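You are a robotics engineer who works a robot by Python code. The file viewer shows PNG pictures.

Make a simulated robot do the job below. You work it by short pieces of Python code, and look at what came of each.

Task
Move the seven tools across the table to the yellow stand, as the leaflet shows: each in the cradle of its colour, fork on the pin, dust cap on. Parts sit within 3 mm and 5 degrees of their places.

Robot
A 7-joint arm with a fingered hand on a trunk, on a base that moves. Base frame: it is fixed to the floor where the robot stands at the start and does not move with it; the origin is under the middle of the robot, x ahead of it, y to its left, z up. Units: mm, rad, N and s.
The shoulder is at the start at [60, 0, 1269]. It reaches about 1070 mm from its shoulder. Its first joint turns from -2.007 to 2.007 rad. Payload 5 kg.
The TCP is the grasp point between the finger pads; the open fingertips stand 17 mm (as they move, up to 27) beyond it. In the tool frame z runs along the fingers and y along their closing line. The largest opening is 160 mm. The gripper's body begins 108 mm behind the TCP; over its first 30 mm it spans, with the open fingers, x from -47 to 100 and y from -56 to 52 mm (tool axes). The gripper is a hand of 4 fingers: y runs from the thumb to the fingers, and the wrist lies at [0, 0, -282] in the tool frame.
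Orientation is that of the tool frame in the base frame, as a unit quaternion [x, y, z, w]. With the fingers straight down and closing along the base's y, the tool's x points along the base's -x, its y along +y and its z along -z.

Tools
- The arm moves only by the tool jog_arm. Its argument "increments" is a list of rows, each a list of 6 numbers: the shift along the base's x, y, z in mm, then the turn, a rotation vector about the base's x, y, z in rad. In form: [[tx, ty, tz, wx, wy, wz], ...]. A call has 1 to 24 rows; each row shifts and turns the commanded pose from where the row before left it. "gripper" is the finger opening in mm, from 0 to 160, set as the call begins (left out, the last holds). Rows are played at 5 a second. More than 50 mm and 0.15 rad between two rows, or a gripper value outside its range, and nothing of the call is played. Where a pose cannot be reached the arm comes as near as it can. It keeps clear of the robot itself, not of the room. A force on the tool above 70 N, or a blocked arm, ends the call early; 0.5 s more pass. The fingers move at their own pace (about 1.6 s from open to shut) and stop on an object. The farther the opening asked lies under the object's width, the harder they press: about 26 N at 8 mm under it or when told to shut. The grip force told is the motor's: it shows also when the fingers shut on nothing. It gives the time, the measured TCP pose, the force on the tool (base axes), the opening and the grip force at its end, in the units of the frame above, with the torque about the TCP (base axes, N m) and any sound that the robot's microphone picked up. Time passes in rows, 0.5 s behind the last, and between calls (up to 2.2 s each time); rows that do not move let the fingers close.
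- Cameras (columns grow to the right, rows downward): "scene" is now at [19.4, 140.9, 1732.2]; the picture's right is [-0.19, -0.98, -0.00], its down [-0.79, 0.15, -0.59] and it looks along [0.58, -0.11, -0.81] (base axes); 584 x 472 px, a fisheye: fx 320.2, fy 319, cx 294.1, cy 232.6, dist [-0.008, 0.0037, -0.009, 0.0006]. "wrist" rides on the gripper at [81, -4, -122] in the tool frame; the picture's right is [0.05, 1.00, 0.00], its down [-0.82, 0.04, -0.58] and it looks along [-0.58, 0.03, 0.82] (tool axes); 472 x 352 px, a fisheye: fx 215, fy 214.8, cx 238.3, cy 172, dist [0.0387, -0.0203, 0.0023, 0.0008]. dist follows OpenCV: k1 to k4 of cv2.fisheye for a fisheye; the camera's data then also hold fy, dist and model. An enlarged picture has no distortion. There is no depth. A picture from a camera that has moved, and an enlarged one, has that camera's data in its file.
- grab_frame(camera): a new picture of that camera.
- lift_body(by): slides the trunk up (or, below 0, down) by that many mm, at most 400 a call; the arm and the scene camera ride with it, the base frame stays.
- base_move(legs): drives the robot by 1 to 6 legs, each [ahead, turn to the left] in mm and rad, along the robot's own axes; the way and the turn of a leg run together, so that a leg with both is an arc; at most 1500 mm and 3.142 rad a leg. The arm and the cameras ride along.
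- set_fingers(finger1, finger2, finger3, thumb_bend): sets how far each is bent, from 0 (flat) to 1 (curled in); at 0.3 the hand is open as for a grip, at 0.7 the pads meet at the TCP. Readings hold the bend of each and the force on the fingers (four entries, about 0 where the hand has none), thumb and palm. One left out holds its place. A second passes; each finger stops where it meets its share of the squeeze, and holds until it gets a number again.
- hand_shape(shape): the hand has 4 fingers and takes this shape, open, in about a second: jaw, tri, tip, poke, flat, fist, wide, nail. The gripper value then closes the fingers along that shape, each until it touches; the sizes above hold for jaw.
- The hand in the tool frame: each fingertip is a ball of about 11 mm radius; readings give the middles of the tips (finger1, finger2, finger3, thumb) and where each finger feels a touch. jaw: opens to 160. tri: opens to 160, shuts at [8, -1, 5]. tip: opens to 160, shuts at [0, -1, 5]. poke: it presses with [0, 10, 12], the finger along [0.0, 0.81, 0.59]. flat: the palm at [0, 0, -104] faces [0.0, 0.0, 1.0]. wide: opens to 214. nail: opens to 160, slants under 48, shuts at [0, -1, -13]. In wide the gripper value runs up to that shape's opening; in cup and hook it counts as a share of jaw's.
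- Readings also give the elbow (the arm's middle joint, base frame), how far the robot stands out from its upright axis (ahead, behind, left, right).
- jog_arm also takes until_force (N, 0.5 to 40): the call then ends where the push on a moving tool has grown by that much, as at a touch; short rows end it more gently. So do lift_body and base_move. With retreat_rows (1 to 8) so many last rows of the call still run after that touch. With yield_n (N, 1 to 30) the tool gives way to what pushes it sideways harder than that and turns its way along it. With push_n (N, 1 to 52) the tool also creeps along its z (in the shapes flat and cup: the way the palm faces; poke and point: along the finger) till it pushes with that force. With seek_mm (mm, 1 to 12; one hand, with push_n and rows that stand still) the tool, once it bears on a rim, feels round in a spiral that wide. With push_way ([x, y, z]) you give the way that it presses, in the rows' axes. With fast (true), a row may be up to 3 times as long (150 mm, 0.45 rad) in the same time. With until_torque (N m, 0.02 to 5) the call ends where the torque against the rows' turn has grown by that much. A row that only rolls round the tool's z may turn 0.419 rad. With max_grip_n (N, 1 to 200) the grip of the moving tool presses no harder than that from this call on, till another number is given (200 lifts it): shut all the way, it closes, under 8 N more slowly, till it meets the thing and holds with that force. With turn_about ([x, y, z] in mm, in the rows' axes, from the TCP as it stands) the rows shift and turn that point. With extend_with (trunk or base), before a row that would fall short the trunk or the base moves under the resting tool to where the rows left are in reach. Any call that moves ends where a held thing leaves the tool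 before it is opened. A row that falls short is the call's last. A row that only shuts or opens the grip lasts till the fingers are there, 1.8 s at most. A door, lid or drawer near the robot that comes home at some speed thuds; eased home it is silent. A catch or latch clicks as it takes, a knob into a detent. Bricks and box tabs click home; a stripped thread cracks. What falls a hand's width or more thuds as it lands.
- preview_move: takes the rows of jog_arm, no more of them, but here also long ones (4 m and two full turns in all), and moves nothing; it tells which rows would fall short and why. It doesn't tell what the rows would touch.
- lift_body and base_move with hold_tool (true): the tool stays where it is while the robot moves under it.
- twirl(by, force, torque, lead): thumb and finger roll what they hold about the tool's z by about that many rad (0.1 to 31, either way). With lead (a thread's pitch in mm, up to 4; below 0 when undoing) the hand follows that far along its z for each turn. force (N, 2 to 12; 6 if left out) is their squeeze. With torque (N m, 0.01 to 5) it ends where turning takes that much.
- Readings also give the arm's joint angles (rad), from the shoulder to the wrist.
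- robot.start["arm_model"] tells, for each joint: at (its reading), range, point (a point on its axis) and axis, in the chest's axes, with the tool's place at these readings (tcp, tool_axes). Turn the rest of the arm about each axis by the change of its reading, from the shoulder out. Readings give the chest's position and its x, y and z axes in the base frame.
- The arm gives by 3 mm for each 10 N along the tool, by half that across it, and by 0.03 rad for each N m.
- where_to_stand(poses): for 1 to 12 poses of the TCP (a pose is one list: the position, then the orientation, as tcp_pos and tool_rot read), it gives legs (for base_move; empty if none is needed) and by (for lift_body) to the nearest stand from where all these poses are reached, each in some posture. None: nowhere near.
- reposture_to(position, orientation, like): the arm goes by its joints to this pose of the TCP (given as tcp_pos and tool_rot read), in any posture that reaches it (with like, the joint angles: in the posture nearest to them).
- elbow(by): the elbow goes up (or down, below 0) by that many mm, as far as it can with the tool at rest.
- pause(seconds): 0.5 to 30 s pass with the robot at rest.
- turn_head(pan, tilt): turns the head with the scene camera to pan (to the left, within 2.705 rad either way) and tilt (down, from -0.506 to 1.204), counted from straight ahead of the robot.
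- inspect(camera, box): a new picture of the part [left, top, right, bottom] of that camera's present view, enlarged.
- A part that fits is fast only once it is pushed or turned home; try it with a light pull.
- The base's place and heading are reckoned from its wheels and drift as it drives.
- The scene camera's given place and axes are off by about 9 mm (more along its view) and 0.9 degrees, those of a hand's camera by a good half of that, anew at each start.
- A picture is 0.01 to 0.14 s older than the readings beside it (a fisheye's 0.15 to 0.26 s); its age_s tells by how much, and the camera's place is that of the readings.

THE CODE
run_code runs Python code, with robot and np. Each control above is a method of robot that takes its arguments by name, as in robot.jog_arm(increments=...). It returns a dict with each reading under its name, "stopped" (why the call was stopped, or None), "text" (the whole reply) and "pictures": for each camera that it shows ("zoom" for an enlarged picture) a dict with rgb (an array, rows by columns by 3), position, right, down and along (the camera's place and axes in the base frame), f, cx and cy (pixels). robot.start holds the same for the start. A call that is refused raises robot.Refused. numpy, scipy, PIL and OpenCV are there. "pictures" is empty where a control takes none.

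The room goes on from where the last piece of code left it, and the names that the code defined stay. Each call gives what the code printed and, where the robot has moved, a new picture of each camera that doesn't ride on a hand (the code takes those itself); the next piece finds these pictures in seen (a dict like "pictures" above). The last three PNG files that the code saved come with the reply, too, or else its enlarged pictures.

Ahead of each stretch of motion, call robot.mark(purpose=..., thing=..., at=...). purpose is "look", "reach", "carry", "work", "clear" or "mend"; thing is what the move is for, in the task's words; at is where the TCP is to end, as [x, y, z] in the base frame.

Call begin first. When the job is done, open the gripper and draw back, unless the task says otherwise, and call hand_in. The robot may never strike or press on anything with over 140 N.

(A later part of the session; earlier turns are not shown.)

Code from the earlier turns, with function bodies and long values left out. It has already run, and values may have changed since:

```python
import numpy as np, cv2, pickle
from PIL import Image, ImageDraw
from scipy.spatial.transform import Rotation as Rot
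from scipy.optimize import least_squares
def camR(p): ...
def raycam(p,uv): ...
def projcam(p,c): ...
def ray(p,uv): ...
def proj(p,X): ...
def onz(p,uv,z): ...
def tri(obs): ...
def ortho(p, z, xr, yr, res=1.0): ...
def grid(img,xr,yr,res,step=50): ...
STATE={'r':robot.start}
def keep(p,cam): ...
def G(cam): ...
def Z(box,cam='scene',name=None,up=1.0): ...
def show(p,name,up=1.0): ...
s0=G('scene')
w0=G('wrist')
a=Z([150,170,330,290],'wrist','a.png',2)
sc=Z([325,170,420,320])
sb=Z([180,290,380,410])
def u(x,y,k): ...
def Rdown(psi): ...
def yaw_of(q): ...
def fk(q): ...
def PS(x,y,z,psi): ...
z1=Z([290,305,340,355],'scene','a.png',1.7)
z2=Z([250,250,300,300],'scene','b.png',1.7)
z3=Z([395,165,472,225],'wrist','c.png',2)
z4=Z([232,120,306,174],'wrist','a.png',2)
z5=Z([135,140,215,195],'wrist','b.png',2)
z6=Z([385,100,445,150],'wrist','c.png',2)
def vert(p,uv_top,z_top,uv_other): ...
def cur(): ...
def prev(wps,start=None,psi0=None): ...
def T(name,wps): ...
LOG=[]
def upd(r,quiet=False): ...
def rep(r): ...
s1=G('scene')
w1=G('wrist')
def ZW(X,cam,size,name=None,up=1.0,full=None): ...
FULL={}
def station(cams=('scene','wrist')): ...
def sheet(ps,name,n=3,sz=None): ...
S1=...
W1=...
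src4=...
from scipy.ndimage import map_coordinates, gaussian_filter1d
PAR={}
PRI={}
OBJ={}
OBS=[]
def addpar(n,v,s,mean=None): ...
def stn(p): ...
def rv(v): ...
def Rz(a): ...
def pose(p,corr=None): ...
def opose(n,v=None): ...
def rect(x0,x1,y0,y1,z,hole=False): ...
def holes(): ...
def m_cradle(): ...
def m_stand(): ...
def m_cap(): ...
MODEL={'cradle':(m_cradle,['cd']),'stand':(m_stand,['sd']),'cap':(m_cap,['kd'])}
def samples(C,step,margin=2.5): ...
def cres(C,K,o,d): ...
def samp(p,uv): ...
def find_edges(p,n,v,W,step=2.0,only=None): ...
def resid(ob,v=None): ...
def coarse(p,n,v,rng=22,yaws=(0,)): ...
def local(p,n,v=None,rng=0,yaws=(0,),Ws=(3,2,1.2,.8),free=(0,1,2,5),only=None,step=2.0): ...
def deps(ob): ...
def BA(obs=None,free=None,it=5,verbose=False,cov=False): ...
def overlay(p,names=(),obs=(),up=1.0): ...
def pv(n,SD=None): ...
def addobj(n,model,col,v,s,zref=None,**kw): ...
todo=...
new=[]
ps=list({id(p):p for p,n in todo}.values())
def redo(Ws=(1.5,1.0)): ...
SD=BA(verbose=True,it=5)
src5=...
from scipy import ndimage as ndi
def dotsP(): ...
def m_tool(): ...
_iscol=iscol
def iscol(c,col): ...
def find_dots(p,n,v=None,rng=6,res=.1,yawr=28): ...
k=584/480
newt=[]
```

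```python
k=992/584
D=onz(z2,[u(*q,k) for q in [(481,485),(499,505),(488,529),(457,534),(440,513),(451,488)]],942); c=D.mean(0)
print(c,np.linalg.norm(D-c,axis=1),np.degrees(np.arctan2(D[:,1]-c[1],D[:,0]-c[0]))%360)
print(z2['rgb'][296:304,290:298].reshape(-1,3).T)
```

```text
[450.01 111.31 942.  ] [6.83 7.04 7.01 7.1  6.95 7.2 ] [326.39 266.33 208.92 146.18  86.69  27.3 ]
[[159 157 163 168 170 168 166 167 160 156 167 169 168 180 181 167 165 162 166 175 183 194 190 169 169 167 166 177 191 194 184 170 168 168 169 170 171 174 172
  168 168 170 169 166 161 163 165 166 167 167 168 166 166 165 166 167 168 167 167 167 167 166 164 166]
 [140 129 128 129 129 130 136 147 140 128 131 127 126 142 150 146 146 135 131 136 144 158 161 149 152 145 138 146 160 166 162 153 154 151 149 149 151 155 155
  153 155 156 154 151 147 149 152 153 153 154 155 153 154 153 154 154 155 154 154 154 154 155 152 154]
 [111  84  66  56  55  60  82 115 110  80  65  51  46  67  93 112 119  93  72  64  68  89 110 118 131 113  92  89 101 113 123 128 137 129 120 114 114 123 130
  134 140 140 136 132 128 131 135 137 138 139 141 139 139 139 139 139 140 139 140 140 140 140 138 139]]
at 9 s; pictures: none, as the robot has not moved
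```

```python
addpar('td',[7.0,0.0],[1,.1]); addpar('fd',[3.8,8.8,44,-21],[1,1,3,4])
newt=[]
for p,ns in ((S1[0],'white teal purple red'),(S1[1],'orange blue green red'),(z2,'teal orange red green purple'),(z3,'red purple teal white')):
    for c in ns.split():
        ob=find_dots(p,'t_'+c,rng=10 if p is z3 else 5)
        if ob: print(p['id'],c,ob['v'][:2],np.degrees(ob['v'][5]).round(1),len(ob['K']),round(ob['rms'],2)); newt.append(ob)
        else: print(p['id'],c,'fail')
OBS+=newt; SD=BA(verbose=True); print()
newf=[]
for ob in newt:
    if ob['p'] is z3: continue
    o=local(ob['p'],ob['obj'],Ws=(2,1.5,1,.8),free=(0,1,5),step=1.2)
    if o: newf.append(o); print(o['p']['id'],o['obj'],o['v'][:2]-PAR[o['obj']][:2],np.degrees(o['v'][5]-PAR[o['obj']][5]).round(1),len(o['K']),round(o['rms'],2))
OBS+=newf; SD=BA(verbose=True); print()
for n in SD:
    if not n.startswith('st_'): pv(n,SD)
sheet([overlay(p,['t_'+c for c in 'white teal purple red orange blue green'.split()],newt+newf,1.3) for p in (S1[0],S1[1],z2,z3)],'a.png',2,700)
```

```text
20 white fail
20 teal fail
20 purple fail
20 red fail
21 orange fail
21 blue [580.7    1.54] 216.5 5 0.06
21 green fail
21 red fail
9 teal [531.59 182.62] 185.9 4 0.05
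9 orange fail
9 red fail
9 green fail
9 purple fail
10 red fail
10 purple fail
10 teal fail
10 white fail
rms 0.205; rms 0.187; rms 0.187; rms 0.187; rms 0.187; 
21 t_blue [0.74 0.88] -0.1 52 0.11
9 t_teal [1.05 0.16] 0.1 52 0.12
rms 0.197; rms 0.185; rms 0.185; rms 0.185; rms 0.185; 
scene [ 4.64  2.95 13.47 -0.38 -0.1   0.28] +- [3.56 2.93 5.35 0.07 0.17 0.22]
c_blue [247.27 288.33 787.9    0.     0.    16.84] +- [4.84 5.57 0.   0.   0.   0.28]
cd [28.93 42.96 28.89 18.96] +- [0.19 0.27 0.18 0.12]
zc [787.9] +- [4.57]
c_red [329.56  17.86 787.9    0.     0.   197.62] +- [3.93 4.16 0.   0.   0.   0.27]
c_purple [287.79 125.4  787.9    0.     0.    76.4 ] +- [4.27 4.69 0.   0.   0.   0.27]
c_white [ 376.08 -151.18  787.9     0.      0.    251.53] +- [3.53 3.44 0.   0.   0.   0.28]
c_green [672.69 205.76 787.9    0.     0.   223.16] +- [4.95 5.59 0.   0.   0.   0.34]
wrist [ 1.87  0.68 -0.37 -0.61  0.59  0.37] +- [2.72 2.59 4.02 0.06 0.16 0.22]
c_orange [ 497.46 -646.47  787.9     0.      0.     86.34] +- [3.44 2.96 0.   0.   0.   0.28]
c_teal [ 410.9  -389.27  787.9     0.      0.     99.35] +- [3.23 2.77 0.   0.   0.   0.28]
odo [ 7.79  0.62 -0.01] +- [1.69 1.74 0.  ]
stand [ 633.52 -397.76  903.42    0.      0.     15.1 ] +- [3.73 3.2  4.14 0.   0.   0.27]
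sd [100.19 195.11  24.46  94.09  48.1  -48.04  -0.03  -0.08] +- [0.64 1.24 0.16 0.6  0.31 0.31 0.04 0.05]
t_blue [580.4    1.49 942.34   0.     0.   216.54] +- [7.14 4.42 0.   0.   0.   0.42]
td [ 7.08 -0.  ] +- [0.1  0.01]
fd [  3.89   8.95  42.33 -22.  ] +- [0.06 0.12 0.72 0.85]
zt [942.34] +- [9.3]
t_teal [531.24 182.58 942.34   0.     0.   186.01] +- [7.17 5.14 0.   0.   0.   0.28]
at 9 s; pictures: a.png
```

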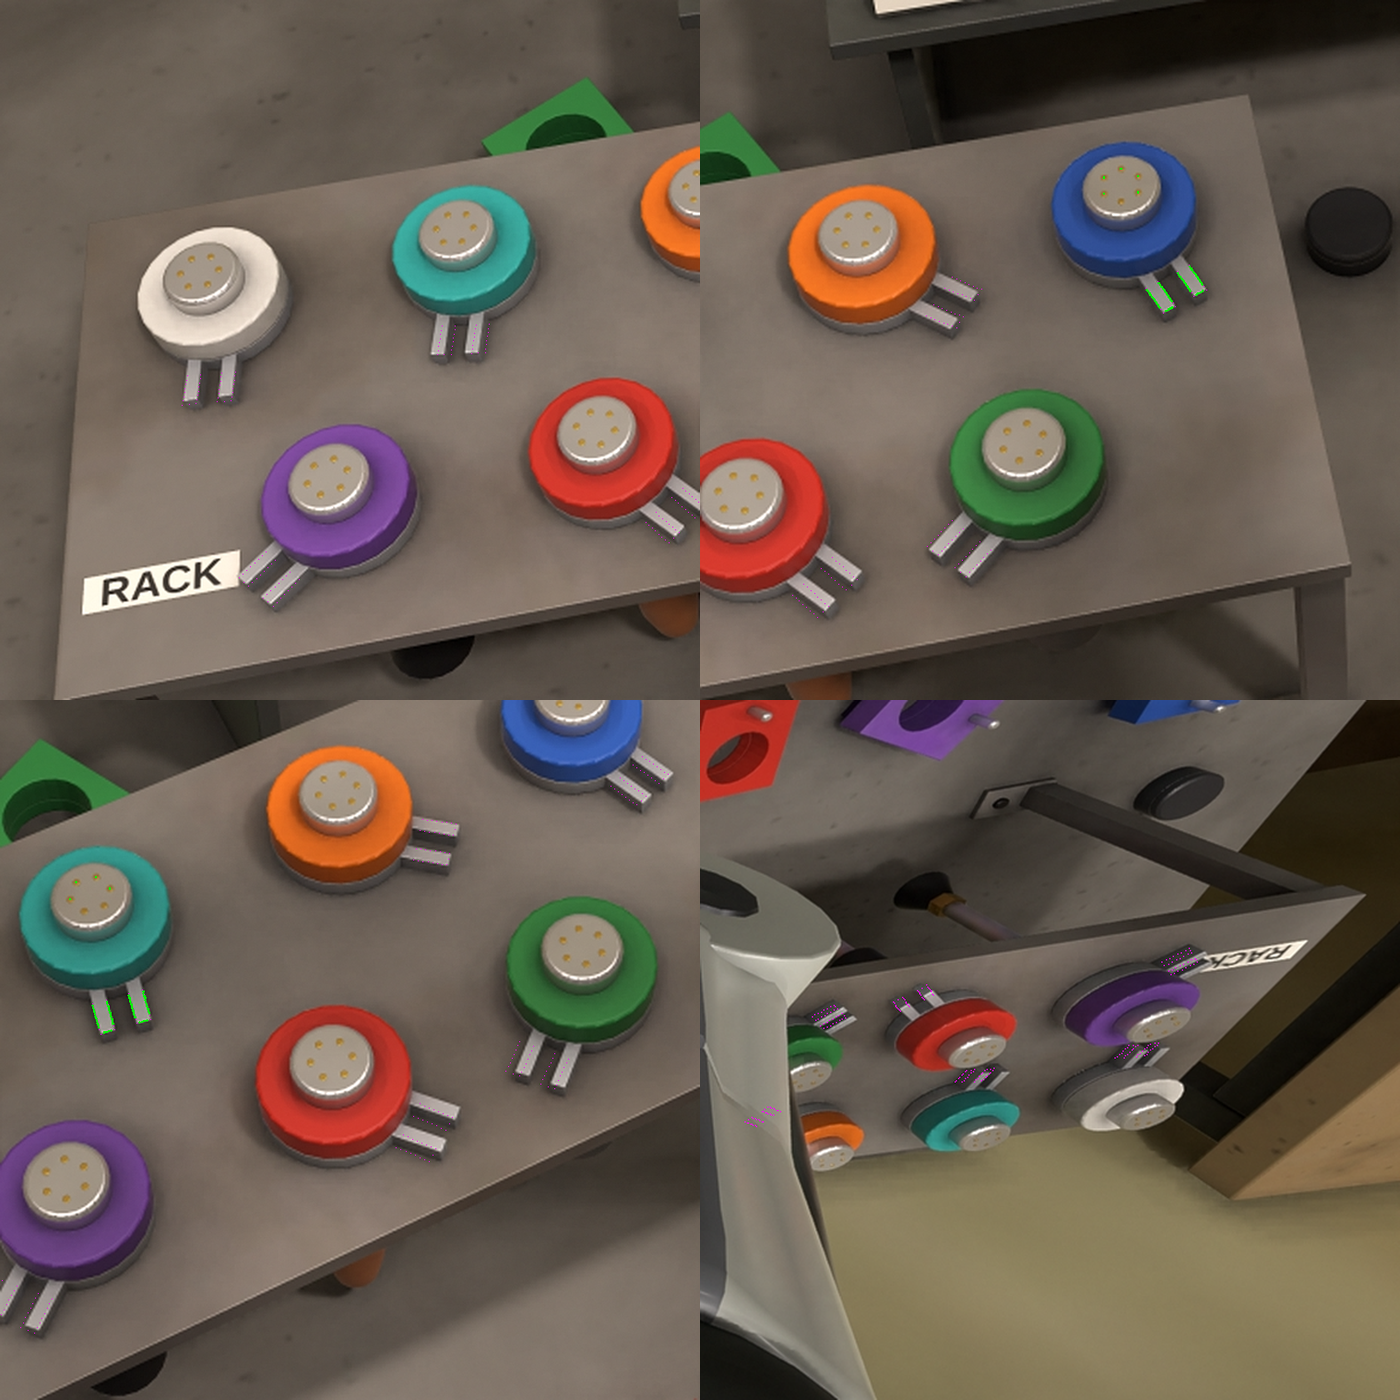

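```python
src5=src5.replace("dc=np.clip(d,0,30)","dc=np.sqrt(d)").replace("<1.0: U","<1.3: U")
fn=src5[src5.index('def find_dots'):]; exec(fn)
OBS[:]=[o for o in OBS if not o['obj'].startswith('t_')]
newt=[]
for p,ns in ((S1[0],'white teal purple red'),(S1[1],'orange blue green red'),(z2,'teal orange red green purple'),(z3,'red purple teal')):
    for c in ns.split():
        ob=find_dots(p,'t_'+c,rng=12 if p is z3 else 5)
        if ob and ob['rms']<.25: print(p['id'],c,ob['v'][:2],np.degrees(ob['v'][5]).round(1),len(ob['K']),round(ob['rms'],2)); newt.append(ob)
        else: print(p['id'],c,'fail')
OBS+=newt; SD=BA(verbose=True); print()
newf=[]
for ob in newt:
    if ob['p'] is z3: continue
    o=local(ob['p'],ob['obj'],Ws=(2,1.5,1,.8),free=(0,1,5),step=1.2)
    if o: newf.append(o)
OBS+=newf; SD=BA(verbose=True); print()
addpar('zk',[778],10)
caps={'A':(S1[2],(123,122)),'B':(S1[4],(189,62)),'C':(S1[5],(210,272)),'D':(S1[4],(408,203)),'F':(S1[5],(97,157))}
k=584/480
for n,(p,uv) in caps.items():
    X=onz(p,np.array(uv)*k,778); addobj('k_'+n,'cap','black',[X[0],X[1],0,0,0,0],[30,30,0,0,0,0],'zk',thr=2.5)
X=onz(W1[0],(386,119),778); addobj('k_E','cap','black',[X[0],X[1],0,0,0,0],[30,30,0,0,0,0],'zk',thr=2.5)
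newk=[]
for p,n in [(S1[2],'A'),(S1[4],'B'),(S1[5],'B'),(S1[5],'C'),(S1[4],'D'),(S1[5],'F'),(W1[0],'E'),(W1[1],'E'),(z4,'D'),(z5,'E')]:
    o=local(p,'k_'+n,Ws=(3,2,1.5,1),free=(0,1))
    if o: newk.append(o); print(p['id'],n,o['v'][:2],len(o['K']),round(o['rms'],2))
def crop(ob,names=True,r=30,sz=300):
    p=ob['p']; t=opose(ob['obj'])[1]; c=proj(p,t)[0]; s=np.linalg.norm(proj(p,t+pose(p)[1][:,0]*r)[0]-c); up=sz/(2*s)
    im=overlay(p,[ob['obj']] if names else [],[ob],up); return im.crop((int(c[0]*up-sz/2),int(c[1]*up-sz/2),int(c[0]*up+sz/2),int(c[1]*up+sz/2)))
sheet([crop(o,False) for o in newk],'a.png',5,300)
for n in SD:
    if n[0] in 'tfz': pv(n,SD)
```

```text
20 white [506.31 276.89] 191.5 6 0.02
20 teal [531.04 185.18] 186.1 6 0.01
20 purple [425.01 205.62] 146.3 6 0.01
20 red [449.71 113.96] 237.2 6 0.01
21 orange [555.67  93.19] 245.1 6 0.01
21 blue [580.39   1.47] 216.6 6 0.01
21 green [474.33  21.95] 147.6 6 0.02
21 red [449.6  113.68] 237.2 6 0.01
9 teal [531.26 182.57] 186.1 6 0.01
9 orange [555.94  90.82] 245.0 6 0.01
9 red [449.77 111.33] 237.2 6 0.01
9 green [474.51  19.62] 147.6 6 0.01
9 purple [425.06 203.07] 146.2 6 0.01
10 red [452.55 124.26] 237.6 6 0.1
10 purple [427.44 217.21] 146.5 6 0.11
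10 teal fail
rms 0.489; rms 0.187; rms 0.187; rms 0.187; rms 0.187; 
rms 0.296; rms 0.180; rms 0.179; rms 0.179; rms 0.179; 
22 A [352.98 379.46] 25 0.19
24 B [ 505.96 -158.01] 25 0.18
25 B [ 505.97 -158.04] 24 0.16
25 C [ 597.84 -146.71] 21 0.19
24 D [ 426.35 -284.14] 17 0.13
25 F [676.99 -73.52] 25 0.17
28 E [ 438.64 -530.51] 24 0.12
29 E [ 439.72 -529.64] 20 0.16
11 D [ 426.98 -283.64] 26 0.18
12 E [ 439.17 -530.47] 20 0.15
zc [788.23] +- [4.13]
t_white [502.18 270.75 948.74   0.     0.   191.39] +- [4.5  5.22 0.   0.   0.   0.28]
td [ 6.99 -0.  ] +- [0.04 0.  ]
fd [  3.84   8.85  41.79 -21.68] +- [0.03 0.05 0.25 0.15]
zt [948.74] +- [3.64]
t_teal [526.6  180.16 948.74   0.     0.   186.07] +- [4.24 4.8  0.   0.   0.   0.27]
t_purple [421.88 200.43 948.74   0.     0.   146.15] +- [4.22 4.78 0.   0.   0.   0.27]
t_red [446.24 109.78 948.74   0.     0.   237.25] +- [3.96 4.36 0.   0.   0.   0.27]
t_orange [551.02  89.43 948.74   0.     0.   245.11] +- [4.02 4.41 0.   0.   0.   0.27]
t_blue [575.43  -1.2  948.74   0.     0.   216.54] +- [3.84 4.05 0.   0.   0.   0.27]
t_green [470.71  19.13 948.74   0.     0.   147.57] +- [3.74 3.98 0.   0.   0.   0.27]
at 9 s; pictures: a.png
```

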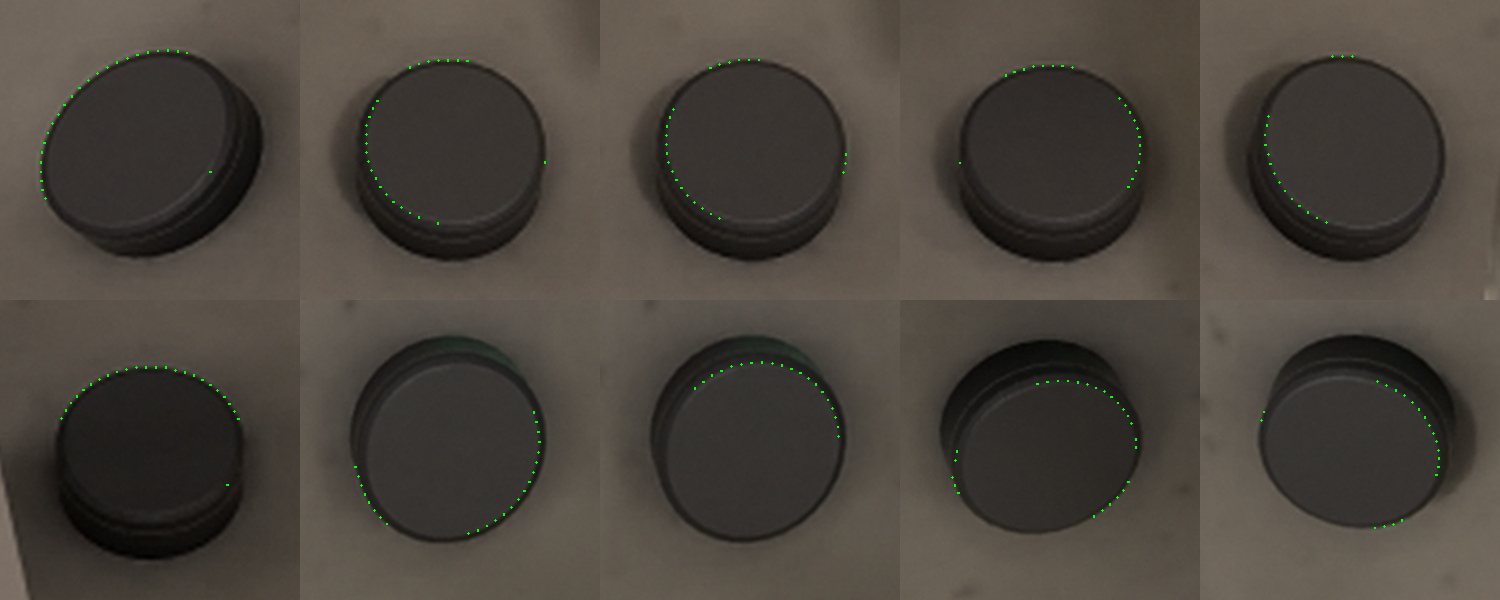

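```python
src6=r'''
addpar('kd',[19,14.],[1,3])      # cap radius, height (origin at the top)
def cylres(o,d,r,z0,z1):
    t0=(z0-o[2])/d[:,2]; t1=(z1-o[2])/d[:,2]; tm=-(d[:,:2]@o[:2])/np.maximum((d[:,:2]**2).sum(1),1e-9)
    t=np.clip(tm,np.minimum(t0,t1),np.maximum(t0,t1)); return np.hypot(o[0]+t*d[:,0],o[1]+t*d[:,1])-r
def capdims(): return PAR['kd'][0],-PAR['kd'][1],0.
def m_cap():
    r,z0,z1=capdims(); return [('c',0,0,r,1,z0),('c',0,0,r,1,z1)]
MODEL['cap']=(m_cap,['kd'])
def find_sil(p,n,v,W,dims,col,only=None,thr=3.0,na=72):
    R,t=opose(n,v); r,z0,z1=dims(); o,Rc=pose(p); oo=(o-t)@R
    a=np.linspace(0,2*np.pi,na,endpoint=False); E=np.c_[np.cos(a),np.sin(a),0*a]
    a0=np.arctan2(oo[1],oo[0]); da=np.arccos(min(r/np.hypot(oo[0],oo[1]),1)); near=E[:,:2]@oo[:2]>r
    P=E*r; P[:,2]=np.where(near==(oo[2]>z1),z0,z1); N=E; Tn=np.c_[-E[:,1],E[:,0],0*a]; K=np.where(near,1,0)
    for sg in(-1,1):
        e=np.array([np.cos(a0+sg*da),np.sin(a0+sg*da),0]); zs=np.linspace(z0,z1,max(int((z1-z0)/2),3))[1:-1]
        P=np.r_[P,e*r+np.outer(zs,[0,0,1])]; N=np.r_[N,np.tile(e,(len(zs),1))]; Tn=np.r_[Tn,np.tile([0,0,1.],(len(zs),1))]; K=np.r_[K,[2+(sg>0)]*len(zs)]
    if only is not None: m=only(P,N,K); P,N,K,Tn=P[m],N[m],K[m],Tn[m]
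    uv0=proj(p,P@R.T+t); du=proj(p,(P+N*.1)@R.T+t)-uv0; dt=proj(p,(P+Tn*.1)@R.T+t)-uv0; dt/=np.linalg.norm(dt,axis=1)[:,None]
    nn=np.c_[dt[:,1],-dt[:,0]]; sc=(du*nn).sum(1)*10; nn*=np.sign(sc)[:,None]; sc=np.abs(sc)
    Wp=float(np.clip(W*np.median(sc),3.0,25)); s=np.arange(-Wp-2.5,Wp+2.51,.25); uv=uv0[:,None]+nn[:,None]*s[None,:,None]; c=0
    for o_ in(-1,0,1): c_,ok=samp(p,uv+dt[:,None]*o_); c=c+c_/3
    ok=ok.all(1); gc=gaussian_filter1d(c,2.5,axis=1,order=1)*4
    g=gc.mean(2) if col=='black' else np.linalg.norm(gc,axis=2)
    if col is not None: ok&=iscol(c[:,:6].mean(1),col)
    U=[];KK=[];SC=[]
    for i in np.where(ok)[0]:
        gi=g[i]; j=gi[8:-8].argmax()+8
        if gi[j]<thr or gi[j]<gi[j-1] or gi[j]<gi[j+1]: continue
        e=s[j]+.125*(gi[j-1]-gi[j+1])/(gi[j-1]-2*gi[j]+gi[j+1]-1e-9); U.append(uv0[i]+nn[i]*e); KK.append(K[i]); SC.append(sc[i])
    if len(U)<6: return None
    U=np.array(U); return dict(p=p,obj=n,uv=U,K=np.array(KK),d=raycam(p,U),sc=np.array(SC),kind='fn',fn=lambda ob,o,d:cylres(o,d,*dims()))
def localsil(p,n,v=None,Ws=(3,2,1.2,.8),free=(0,1),dims=capdims,col='black',only=None,tol=.45,**kw):
    v=PAR[n].copy() if v is None else v.copy(); free=list(free); v0=v.copy(); ps=np.array([8,8,4,.03,.03,.08])
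    for W in Ws:
        ob=find_sil(p,n,v,W,dims,col,only,**kw)
        if ob is None: return None
        def f(x):
            w=v.copy(); w[free]=x; return np.r_[resid(ob,w)/(W*.2),(x-v0[free])/ps[free]*.7]
        v[free]=least_squares(f,v[free],loss='cauchy',x_scale=ps[free]).x
    r=resid(ob,v); m=np.abs(r)<np.maximum(tol,.7/ob['sc'])
    for k in ('uv','K','d','sc'): ob[k]=ob[k][m]
    if m.sum()<8: return None
    ob['sig']=np.hypot(.3/ob['sc'],.12)*np.sqrt(max(m.sum()/8,1)); ob['v']=v; ob['rms']=float(np.sqrt(np.mean(r[m]**2))); return ob
'''
exec(src6)
for tol in (1.2,.45):
    newk=[]
    for p,n in [(S1[2],'A'),(S1[4],'B'),(S1[5],'B'),(S1[5],'C'),(S1[4],'D'),(S1[5],'F'),(W1[0],'E'),(W1[1],'E'),(z4,'D'),(z5,'E'),(z3,'A')]:
        o=localsil(p,'k_'+n,Ws=(6,3,2,1.5) if tol>1 else (1.5,1),tol=tol)
        if o: newk.append(o); print(p['id'],n,o['v'][:2],len(o['K']),round(o['rms'],2),end=' | ')
    SD=BA(OBS+newk); print(); pv('kd',SD); pv('zk',SD); pv('zc',SD)
OBS+=newk
sheet([crop(o,False) for o in newk],'a.png',6,260)
```

```text
22 A [352.82 379.11] 82 0.3 | 24 B [ 505.23 -156.94] 82 0.28 | 25 B [ 505.21 -157.07] 82 0.27 | 25 C [ 597.47 -147.69] 79 0.3 | 24 D [ 425.71 -282.88] 82 0.26 | 25 F [676.24 -73.4 ] 65 0.33 | 28 E [ 438.66 -529.46] 81 0.29 | 29 E [ 438.65 -529.49] 82 0.33 | 11 D [ 425.54 -283.48] 82 0.41 | 12 E [ 438.05 -529.19] 81 0.44 | 10 A [352.84 379.21] 82 0.6 | 
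kd [18.81 13.37] +- [0.11 0.2 ]
zk [777.66] +- [3.79]
zc [788.7] +- [3.75]
22 A [352.71 378.3 ] 80 0.05 | 24 B [ 505.25 -157.32] 80 0.09 | 25 B [ 505.21 -157.45] 78 0.1 | 25 C [ 597.43 -148.04] 77 0.1 | 24 D [ 425.78 -283.25] 80 0.08 | 25 F [676.36 -73.86] 67 0.1 | 28 E [ 438.52 -529.35] 79 0.07 | 29 E [ 438.47 -529.4 ] 79 0.07 | 11 D [ 425.88 -283.34] 79 0.08 | 12 E [ 438.48 -529.36] 78 0.08 | 10 A [352.69 378.42] 78 0.3 | 
kd [18.83 13.31] +- [0.11 0.2 ]
zk [777.53] +- [3.79]
zc [788.6] +- [3.75]
at 9 s; pictures: a.png
```

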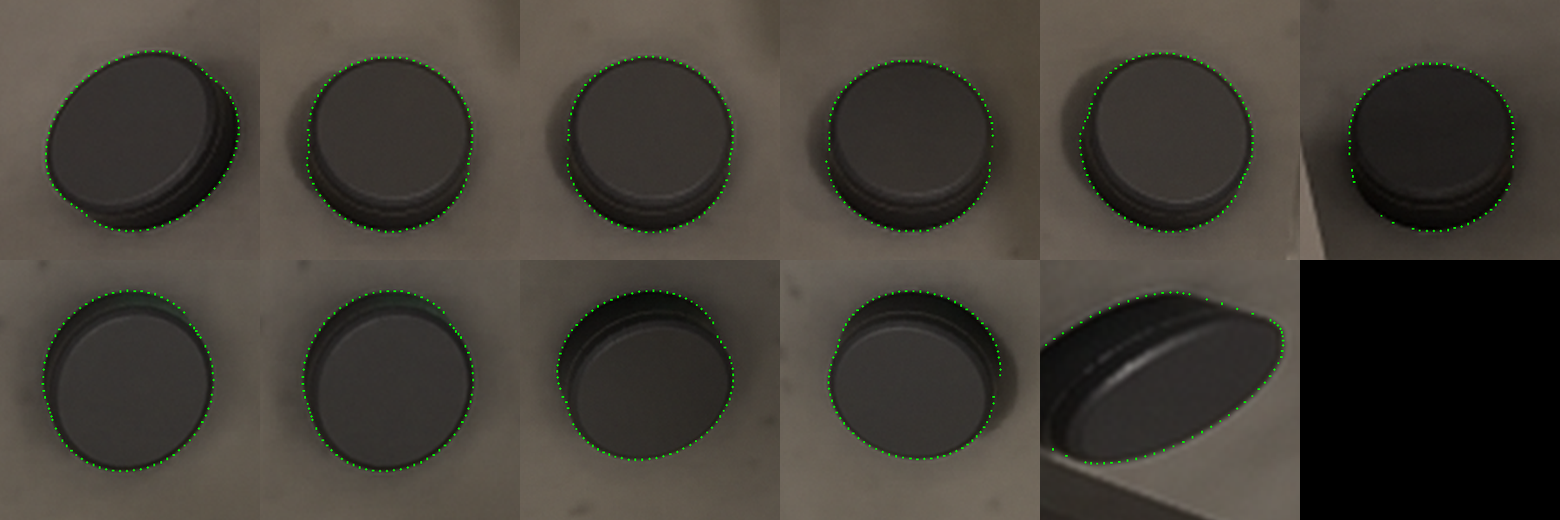

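```python
src7=r'''
TA=np.radians(15.1)
def TB(v,w): return np.array([v*np.cos(TA)-w*np.sin(TA),v*np.sin(TA)+w*np.cos(TA)])
def BT(x,y): return np.array([x*np.cos(TA)+y*np.sin(TA),-x*np.sin(TA)+y*np.cos(TA)])
def WP(v,w,z,rel): return [*TB(v,w),z,rel+15.1,0,0]
def R6(w): return Rot.from_rotvec(np.radians([w[4],w[5],0]))*Rdown(w[3])
STATE.setdefault('yaw',15.)
def to6(P,R,near=None):
    near=STATE['yaw'] if near is None else near
    z=-R.as_matrix()[:,2]; ax=np.cross([0,0,1],z); n=np.linalg.norm(ax); tv=ax/max(n,1e-12)*np.arctan2(n,z[2])
    y=yaw_of((Rot.from_rotvec(-tv)*R).as_quat()); y=near+(y-near+180)%360-180
    return np.array([*P,y,*np.degrees(tv[:2])])
def now6():
    w=to6(*cur()); STATE['yaw']=w[3]; return w
def full6(w): return np.array(list(w)+[0]*(6-len(w)),float)
def curve(wps,blend=70):
    W=[full6(w) for w in wps]; pts=[W[0]]
    def L(a,b): return max(np.linalg.norm((b-a)[:3]),np.linalg.norm((b-a)[3:])*.5,1e-6)
    bl=blend if np.ndim(blend) else [blend]*len(W)
    for i in range(1,len(W)-1):
        la,lb=L(W[i-1],W[i]),L(W[i],W[i+1])
        ra=min(bl[i-1],la*(.5 if i>1 else .85)); rb=min(bl[i-1],lb*(.5 if i<len(W)-2 else .85))
        A=W[i]+(W[i-1]-W[i])*ra/la; B=W[i]+(W[i+1]-W[i])*rb/lb
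        pts+=list(np.linspace(pts[-1],A,12)[1:])
        pts+=[(1-t)**2*A+2*t*(1-t)*W[i]+t*t*B for t in np.linspace(0,1,17)[1:]]
    pts+=list(np.linspace(pts[-1],W[-1],12)[1:]); return np.array(pts)
def timed(pts,vmax=46.,wmax=8.0,acc=14.,dec=None,nmin=1):
    "samples at the rows; vmax mm a row, wmax deg a row, acc mm a row^2"
    dec=dec or acc; d=np.diff(pts,axis=0)
    ds=np.maximum(np.linalg.norm(d[:,:3],axis=1),np.linalg.norm(d[:,3:],axis=1)*vmax/wmax); s=np.r_[0,np.cumsum(ds+1e-9)]; S=s[-1]
    g=np.linspace(0,S,600); m=(g[1:]+g[:-1])/2
    v=np.minimum(vmax,np.minimum(np.sqrt(2*acc*m),np.sqrt(2*dec*(S-m)))); t=np.r_[0,np.cumsum(np.diff(g)/v)]
    N=max(int(np.ceil(t[-1]-.05)),nmin); sn=np.interp(np.linspace(0,t[-1],N+1),t,g)
    return np.stack([np.interp(sn,s,pts[:,k]) for k in range(6)],1)
def rows_of(Q):
    return [[*map(float,(Q[i+1,:3]-Q[i,:3])),*map(float,(R6(Q[i+1])*R6(Q[i]).inv()).as_rotvec())] for i in range(len(Q)-1)]
def plan(wps,start=None,blend=70,**kw):
    return timed(curve([now6() if start is None else start]+list(wps),blend),**kw)
def check(Q):
    if len(Q)>25: Q=Q[np.round(np.linspace(0,len(Q)-1,25)).astype(int)]
    return robot.preview_move(increments=rows_of(Q))['text'].split('\n')[0]
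def run(Q,quiet=False,**kw):
    rows=rows_of(Q); n=int(np.ceil(len(rows)/24)); k=0
    for ch in np.array_split(np.arange(len(rows)),n):
        r=robot.jog_arm(increments=[rows[i] for i in ch],**kw); STATE['yaw']=Q[ch[-1]+1][3]; upd(r,quiet); kw.pop('gripper',None)
        if r['stopped']: break
    if not quiet: print('   rows',len(rows),'err',(now6()-Q[-1]).round(2))
    return r
'''
exec(src7)
def cradle_grasp(n,side,z):
    "side: the hand's yaw less the cradle's pin direction"
    R,t=opose(n); a,b,w,r=PAR['cd']; c=t+R@[(b-a)/2,0,0]; return np.array([c[0],c[1],z,np.degrees(PAR[n][5])+side,0,0])
g=cradle_grasp('c_red',-90,905); print(g,BT(*g[:2]))
Q=plan([WP(390,-500,1085,30),WP(390,-230,1035,70),[g[0],g[1],1005,g[3]],g],blend=[150,120,70])
print(len(Q)-1,check(Q))
```

```text
[323.11  13.58 905.   107.6    0.     0.  ] [315.49 -71.06]
21 every row is in reach
at 9 s; pictures: scene
```

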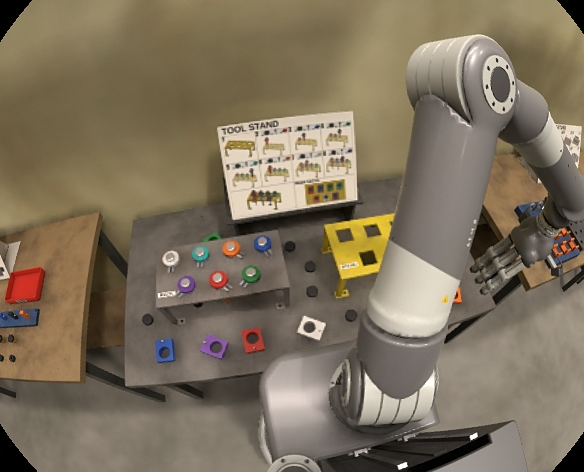

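```python
def tipsW(r=None):
    r=r or STATE['r']; return np.array(r['fingertips'])@Rot.from_quat(r['tool_rot']).as_matrix().T+r['tcp_pos']
TIPS=[]
tw=tipsW()
for i in (0,3): p=ZW(tw[i],'wrist',70); p['tips']=np.array(STATE['r']['fingertips']); TIPS.append((p,i))
robot.mark(purpose='reach',thing='red cradle',at=[323,14,800])
r=run(Q,gripper=88)
print(r['fingertips'],r['bend'],r['joint angles'],r['chest position'])
station(); show(FULL['wrist'],'a.png',2)
```

```text
t 13.9 tcp [324.4, 13.3, 905.4] yaw 107.98 tilt [-0.25  0.04] F [-0.6, 0.0, -0.5] T [0.0, -0.02, -0.03] gap 86.8 grip 0.1 | stopped: None
   extra {"joints allow a turn about the tool's z of": [0.698, -6.283]}
   rows 21 err [ 1.29 -0.28  0.4   0.38  0.04  0.25]
[[30.5, 53.5, 5.5], [0.1, 53.3, 5.8], [-29.5, 53.7, 5.7], [0.7, -56.7, 4.0]] [0.48, 0.48, 0.48, 0.48] [-1.349, 0.733, -0.707, 2.447, 1.237, 0.538, 2.377] [67.1, -265.0, 1269.0]
at 14 s; pictures: scene, a.png
```

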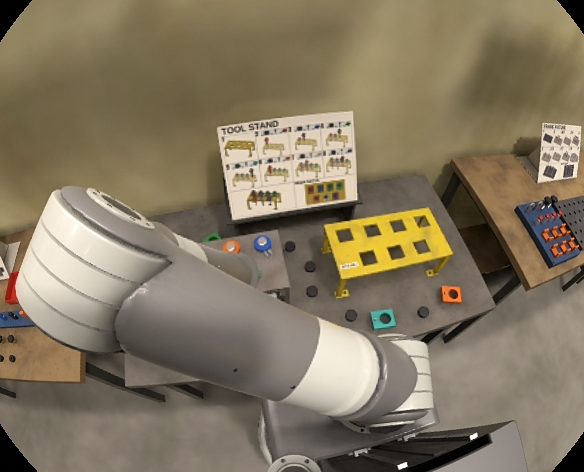

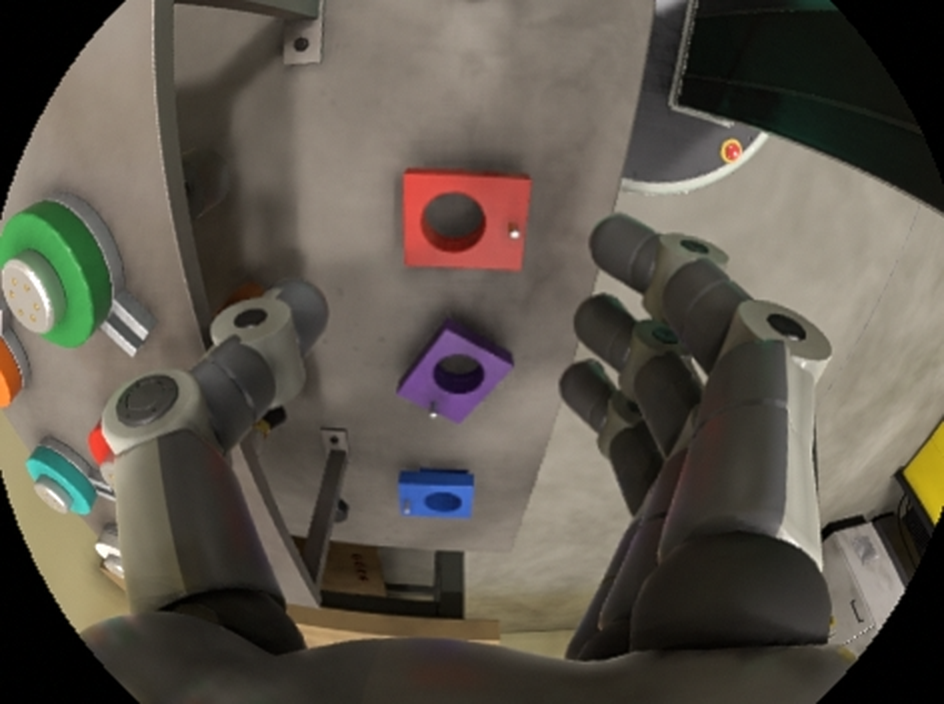

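```python
def P3(n): return opose(n)[1]
def holeW(i): R,t=opose('stand'); return t+R@[*holes()[i],0]
def addedge(p,n,rng=8,**kw):
    o=local(p,n,rng=rng,**kw)
    if o: o['only']=kw.get('only'); OBS.append(o); print(p['id'],n,(o['v']-PAR[n])[:3],np.degrees(o['v'][5]-PAR[n][5]).round(2),len(o['K']),round(o['rms'],2))
    else: print(p['id'],n,'fail')
    return o
def adddots(p,n,**kw):
    o=find_dots(p,n,**kw)
    if o and o['rms']<.25: OBS.append(o); print(p['id'],n,'dots',(o['v']-PAR[n])[:3],np.degrees(o['v'][5]-PAR[n][5]).round(2),len(o['K']),round(o['rms'],2)); return o
    print(p['id'],n,'dots fail')
def addcap(p,n,**kw):
    o=localsil(p,n,**kw)
    if o: OBS.append(o); print(p['id'],n,(o['v']-PAR[n])[:3],len(o['K']),round(o['rms'],2))
    else: print(p['id'],n,'fail')
    return o
L=[]
for n,s in(('c_red',90),('c_purple',75),('c_blue',60)): L.append(addedge(ZW(P3(n),'wrist',s),n,rng=12))
p=ZW(P3('t_green'),'wrist',70); L.append(adddots(p,'t_green',rng=9))
for i in (0,1,2,3,4,6): L.append(addedge(ZW(holeW(i),'scene',70),'stand',rng=0))
for n in('c_teal','c_orange'): L.append(addedge(ZW(P3(n),'scene',70),n,rng=0))
for n in('k_E','k_D'): L.append(addcap(ZW(P3(n),'scene',70),n))
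L.append(adddots(ZW(P3('t_blue'),'scene',70),'t_blue'))
SD=BA(verbose=True); print()
for n in SD:
    if n in('scene','wrist','stand','c_red','zc','zt','zk','cd','sd') or n.startswith('st_'): pv(n,SD)
tw=tipsW()
for i in (0,1,2,3): p=ZW(tw[i],'wrist',70); p['tips']=np.array(STATE['r']['fingertips']); TIPS.append((p,i))
sheet([overlay(o['p'],obs=[o]) for o in L if o],'a.png',5,330)
def tipov(p,i,up=1):
    im=Image.fromarray(p['rgb']); d=ImageDraw.Draw(im); R=Rot.from_quat(p['q']).as_matrix(); c=p['tcp']+R@p['tips'][i]
    a=PAR[stn(p)].copy(); PAR[stn(p)][:]=0
    o,Rc=pose(p); e=c-o; e/=np.linalg.norm(e); e1=np.cross(e,[1,0,0]); e1/=np.linalg.norm(e1); e2=np.cross(e,e1)
    for t in np.linspace(0,6.28,60):
        x,y=proj(p,c+11*(e1*np.cos(t)+e2*np.sin(t)))[0]; d.ellipse((x-1,y-1,x+1,y+1),fill=(255,0,255))
    PAR[stn(p)][:]=a; return im
sheet([tipov(p,i) for p,i in TIPS],'b.png',3,400)
```

```text
38 c_red [-1.35  6.54 -3.68] 0.05 131 0.06
39 c_purple [-1.3   5.81 -1.43] 0.15 158 0.12
40 c_blue [-1.13  5.04 -0.61] -0.18 168 0.13
41 t_green dots [-4.08  3.47  0.  ] 0.08 6 0.16
42 stand [-0.62 -0.42  0.22] -0.01 366 0.08
43 stand [-0.63 -0.38  0.17] -0.02 540 0.08
44 stand [-0.53 -0.4   0.01] -0.01 621 0.08
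45 stand [-0.47 -0.43 -0.1 ] -0.01 454 0.08
46 stand [-0.58 -0.39  0.09] -0.01 552 0.08
47 stand [-0.4  -0.47 -0.18] -0.01 471 0.08
48 c_teal [-0.41 -0.64 -0.65] -0.04 185 0.08
49 c_orange [-0.94 -0.24  0.5 ] 0.01 185 0.09
50 k_E [-0.57 -0.3   0.  ] 73 0.07
51 k_D [-0.65 -0.53  0.  ] 80 0.09
52 t_blue dots [-0.29 -0.34  0.  ] -0.01 6 0.01
rms 0.780; rms 0.159; rms 0.157; rms 0.157; rms 0.157; 
scene [ 0.26  2.87 12.46 -0.43  0.03  0.24] +- [0.8  2.13 2.62 0.05 0.15 0.19]
st_scene_9.3 [ 0.17 -0.18 -0.01  0.    0.01  0.04] +- [0.36 0.37 0.31 0.05 0.05 0.05]
cd [28.99 43.04 28.95 19.01] +- [0.08 0.11 0.07 0.05]
zc [786.09] +- [3.14]
c_red [328.7   20.34 786.09   0.     0.   197.59] +- [1.68 1.5  0.   0.   0.   0.24]
wrist [ 2.67  0.24 -0.93 -0.51  0.55  0.39] +- [1.2  2.01 2.68 0.05 0.14 0.19]
st_wrist_9.3 [-0.12 -0.06 -0.41  0.05 -0.06  0.03] +- [0.45 0.44 0.35 0.05 0.05 0.05]
st_wrist_0.0 [ 0.17  0.06 -0.12  0.03 -0.06  0.  ] +- [0.46 0.43 0.35 0.05 0.05 0.06]
st_scene_0.0 [-0.15 -0.06  0.47  0.02  0.03 -0.06] +- [0.46 0.43 0.32 0.05 0.05 0.06]
stand [ 633.66 -396.6   901.74    0.      0.     15.09] +- [1.53 2.37 3.05 0.   0.   0.24]
sd [100.42 195.74  24.57  94.4   48.24 -48.19  -0.05  -0.04] +- [0.26 0.5  0.06 0.24 0.12 0.13 0.03 0.03]
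zt [947.59] +- [3.02]
zk [774.92] +- [3.15]
st_wrist_13.9 [-0.02 -0.05  0.55 -0.09 -0.04 -0.03] +- [0.5  0.5  0.45 0.05 0.06 0.05]
st_scene_13.9 [-0.04  0.27 -0.51 -0.01 -0.03  0.01] +- [0.36 0.39 0.33 0.05 0.05 0.05]
at 14 s; pictures: a.png, b.png
```

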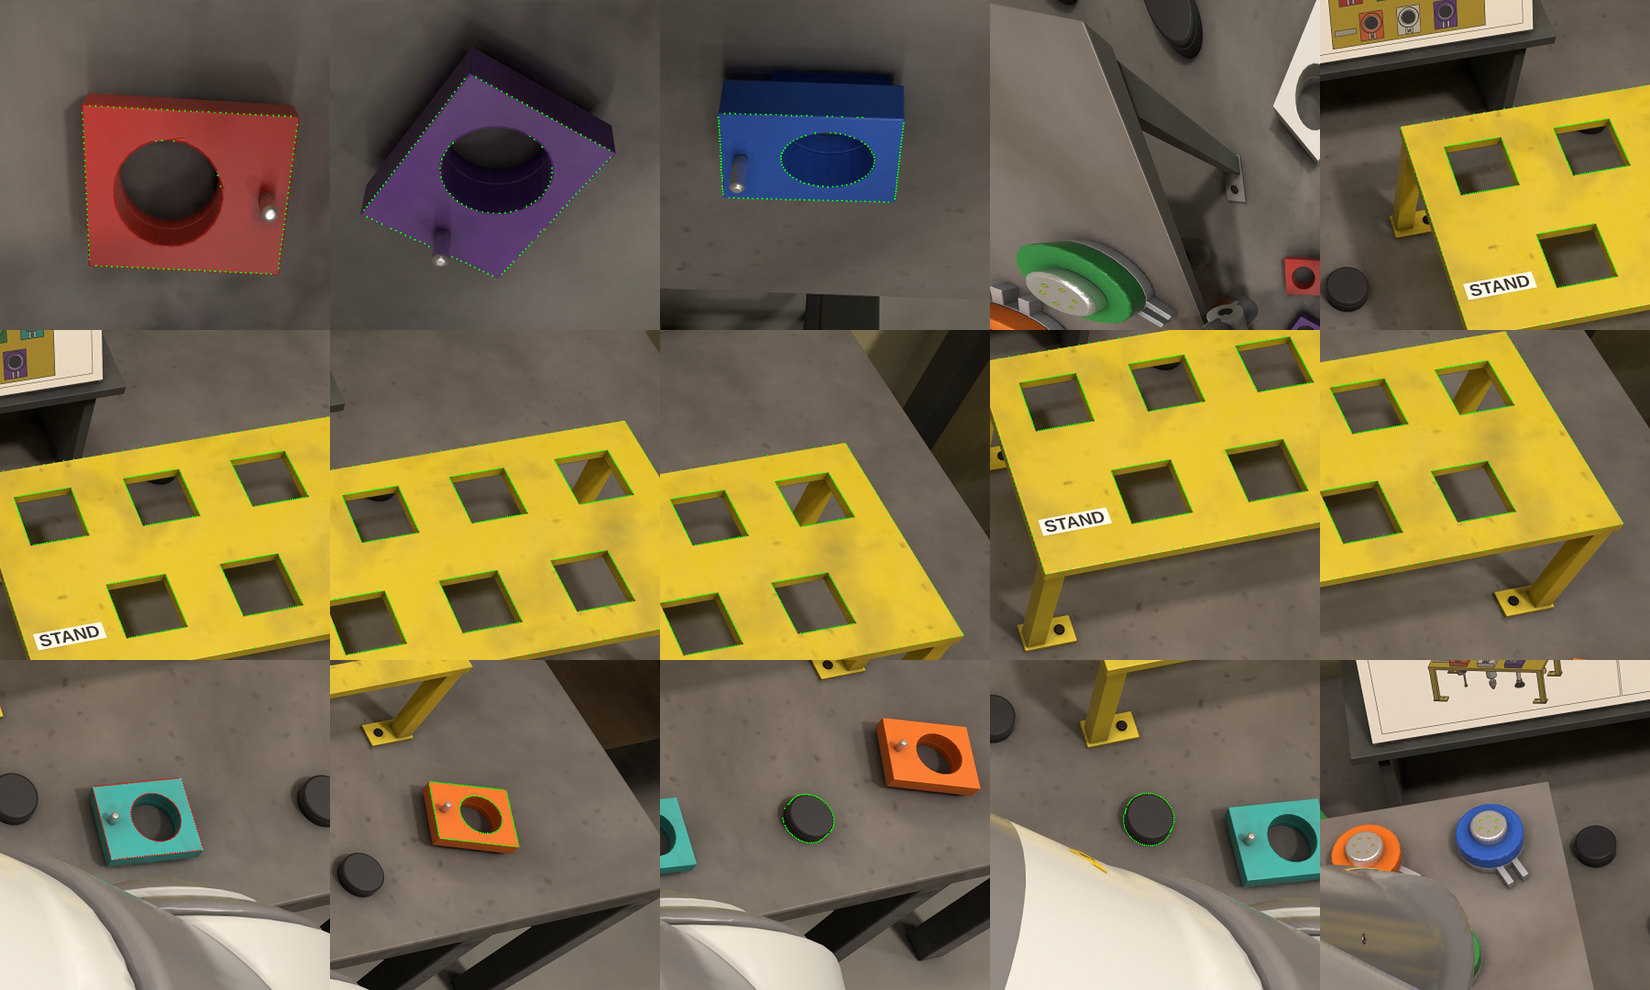

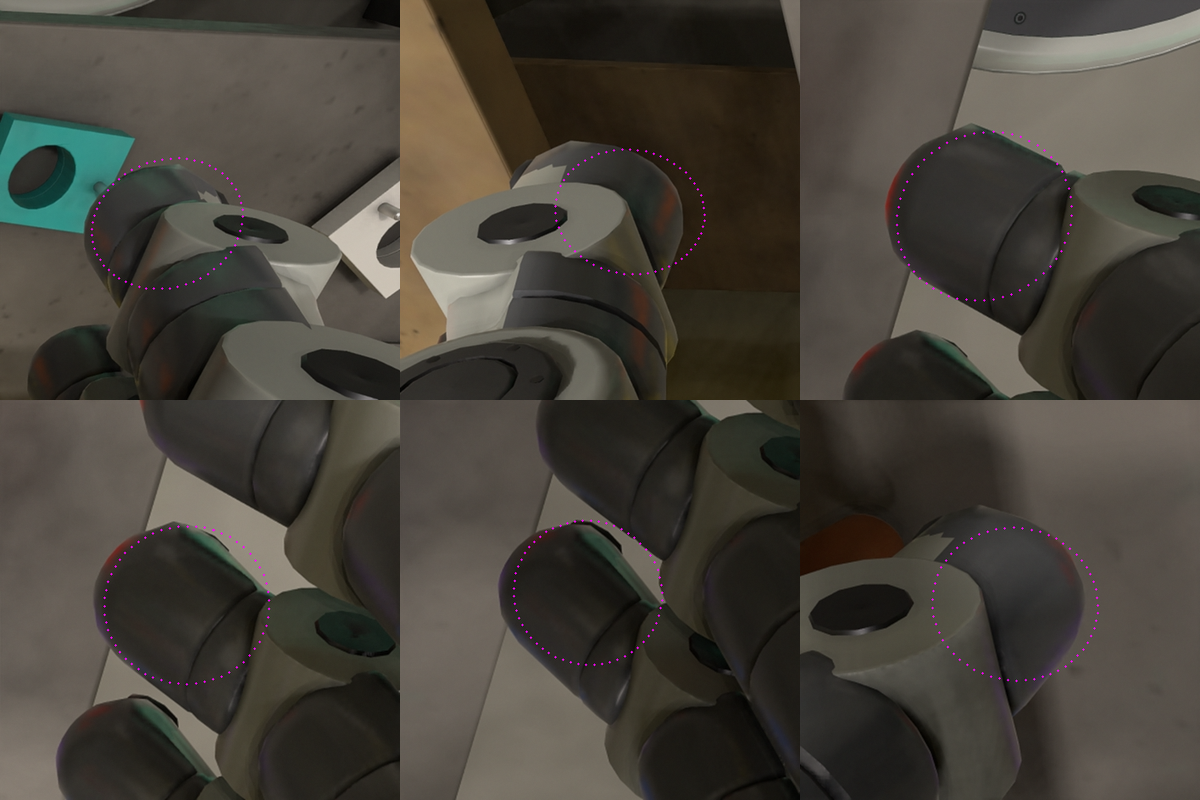

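```python
def toolframe(p):
    "camera pose in the tool frame"
    R=Rot.from_quat(p['q']).as_matrix(); a=PAR[stn(p)].copy(); PAR[stn(p)][:]=0; t=p['t']; 
    o,Rc=pose(p); PAR[stn(p)][:]=a
    return (o-p['tcp'])@R, R.T@Rc
for p in (w0,w1,FULL['wrist']):
    R=Rot.from_quat(p['q']).as_matrix(); print((np.array(p['position'])-p['tcp'])@R, (R.T@camR(p)).T.round(4).tolist())
def onx(p,uv,x):
    o,Rc=toolframe(p); d=raycam(p,uv)@Rc.T; return o+d*((x-o[0])/d[:,0])[:,None]
f=FULL['wrist']
for x in (11,14): print('thumb88',onx(f,[u(148,398,2),u(250,318,2)],x), 'thumb160',onx(w1,[u(163,394,2),u(182,316,2)],x))
for x in (41,44): print('f88',onx(f,[u(786,326,2),u(697,247,2)],x), 'f160',onx(w1,[u(790,329,2),u(752,259,2)],x))
def side(p,x):
    o,Rc=toolframe(p); ys=np.arange(-125,125,.25); zs=np.arange(-115,25,.25); Y,Zz=np.meshgrid(ys,zs)
    uv=projcam(p,(np.c_[np.full(Y.size,x),Y.ravel(),Zz.ravel()]-o)@Rc).astype(np.float32).reshape(Y.shape+(2,))
    im=Image.fromarray(cv2.remap(p['rgb'],uv[...,0],uv[...,1],cv2.INTER_CUBIC)); d=ImageDraw.Draw(im,'RGBA')
    for y in range(-120,121,20): d.line([((y+125)*4,0),((y+125)*4,600)],fill=(0,255,255,80)); d.text(((y+125)*4+2,2),str(y))
    for z in range(-100,21,20): d.line([(0,(z+115)*4),(1000,(z+115)*4)],fill=(0,255,255,80)); d.text((2,(z+115)*4),str(z))
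    return np.array(im)
A=side(f,12); B=side(f,42); Image.fromarray(np.c_['1',A[:,:500],B[:,500:]] if False else np.concatenate([A[:,:500],B[:,500:]],1)).save('a.png')
```

```text
[  80.2   -4.6 -121.1] [[0.0507, 0.9987, 0.0006], [-0.8151, 0.0418, -0.5778], [-0.5771, 0.0288, 0.8162]]
[  78.65   -4.55 -121.42] [[0.0551, 0.9985, -0.0013], [-0.8142, 0.0442, -0.5789], [-0.578, 0.033, 0.8154]]
[  80.59   -3.04 -120.98] [[0.0509, 0.9987, -0.001], [-0.8159, 0.041, -0.5768], [-0.576, 0.0302, 0.8169]]
thumb88 [[ 11.   -83.61 -53.81]
 [ 11.   -68.16 -14.  ]] thumb160 [[ 11.   -77.89 -54.69]
 [ 11.   -93.83 -18.05]]
thumb88 [[ 14.   -80.04 -56.72]
 [ 14.   -65.26 -18.61]] thumb160 [[ 14.   -74.54 -57.67]
 [ 14.   -89.78 -22.64]]
f88 [[ 41.    71.6  -54.96]
 [ 41.    67.76 -13.15]] f160 [[ 41.    67.46 -59.64]
 [ 41.    81.02 -22.23]]
f88 [[ 44.    66.21 -59.97]
 [ 44.    62.66 -21.29]] f160 [[ 44.    62.01 -64.57]
 [ 44.    74.5  -30.1 ]]
at 14 s; pictures: a.png
```

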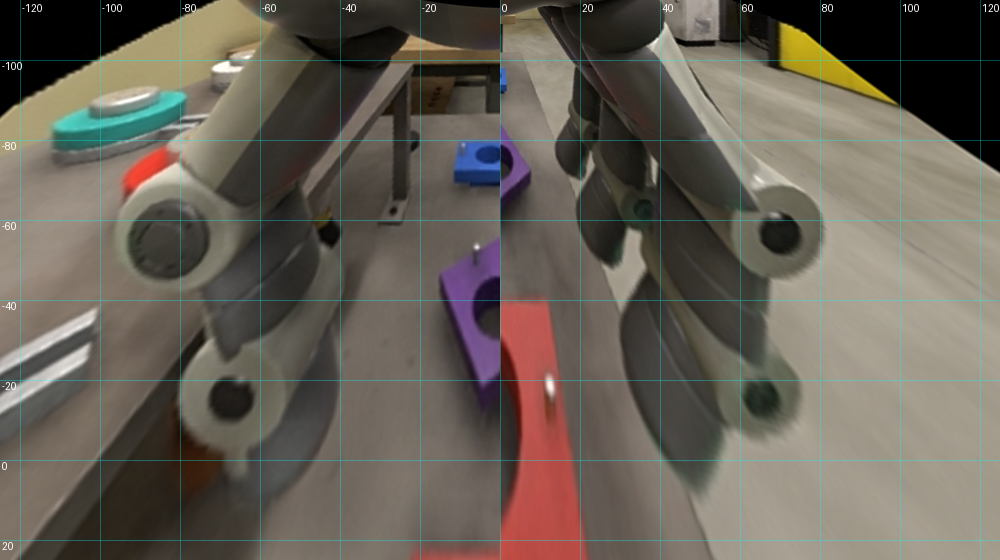

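```python
for p in (s0,s1,FULL['scene']): print(p['position'],np.round(p['right'],4).tolist(),np.round(p['along'],4).tolist())
r=robot.grab_frame(camera='wrist'); print(r['taken'], r['pictures']['wrist']['position'], FULL['wrist']['position'])
for r in (robot.start,LOG[0],LOG[1]):
    P,R,pts,ax=fk(r['joint angles']); C=np.array(r['chest axes']).T
    print(C@P+r['chest position'], r['tcp_pos'], to6(P,Rot.from_matrix(C@R))[3:], to6(P,Rot.from_quat(r['tool_rot']))[3:])
k=584/480
RK=onz(S1[1],np.array([(376,65),(446,387)])*k,PAR['zt'][0]-30); print(RK,[BT(*x[:2]) for x in RK])
RK=onz(S1[2],np.array([(175,58)])*k,PAR['zt'][0]-30); print(RK,[BT(*x[:2]) for x in RK])
for n in OBJ: print(n,BT(*P3(n)[:2]),round(np.degrees(PAR[n][5])-15.1,1))
```

```text
[  19.4  140.9 1732.2] [-0.1921, -0.9814, -0.0001] [0.5797, -0.1134, -0.8069]
[  50.5 -123.2 1732.2] [0.0629, -0.998, 0.0001] [0.5896, 0.037, -0.8069]
[  50.4 -123.1 1732. ] [0.0623, -0.9981, 0.0001] [0.5896, 0.0367, -0.8068]
 [ 352.7  -62.5 1026.2] [ 352.7  -62.5 1026.2]
[ 231.91 -439.91 1114.42] [231.3, -437.4, 1116.0] [-0.   -0.07  0.08] [ 0.  0. -0.]
[ 403.   -630.86 1116.64] [402.1, -629.9, 1115.7] [14.58 -0.06 -0.06] [14.48 -0.13  0.1 ]
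[323.56  12.55 905.64] [324.4, 13.3, 905.4] [107.99  -0.     0.35] [107.98   0.04   0.25]
[[639.95 -35.97 917.59]
 [446.35 -87.94 917.59]] [array([ 608.49, -201.44]), array([ 408.03, -201.18])]
[[344.93 289.22 917.59]] [array([408.36, 189.37])]
stand [ 508.47 -547.98] -0.0
c_red [322.65 -65.99] 182.5
c_purple [310.33  49.04] 61.3
c_blue [313.76 217.18] 1.6
c_white [ 323.46 -241.84] 236.4
c_teal [ 294.85 -481.49] 84.2
c_orange [ 311.36 -753.3 ] 71.2
c_green [703.43  25.8 ] 208.0
t_white [556.76 136.08] 176.3
t_teal [556.73  41.71] 170.9
t_purple [460.37  88.85] 131.0
t_red [460.25  -5.56] 222.1
t_orange [556.64 -52.8 ] 230.0
t_blue [ 556.58 -147.24] 201.4
t_green [ 460.25 -100.01] 132.5
k_A [440.22 280.71] -15.1
k_B [ 447.76 -280.24] -15.1
k_C [ 539.83 -295.37] -15.1
k_D [ 337.47 -381.84] -15.1
k_F [ 636.04 -243.96] -15.1
k_E [ 285.21 -624.34] -15.1
at 14 s; pictures: none, as the robot has not moved
```

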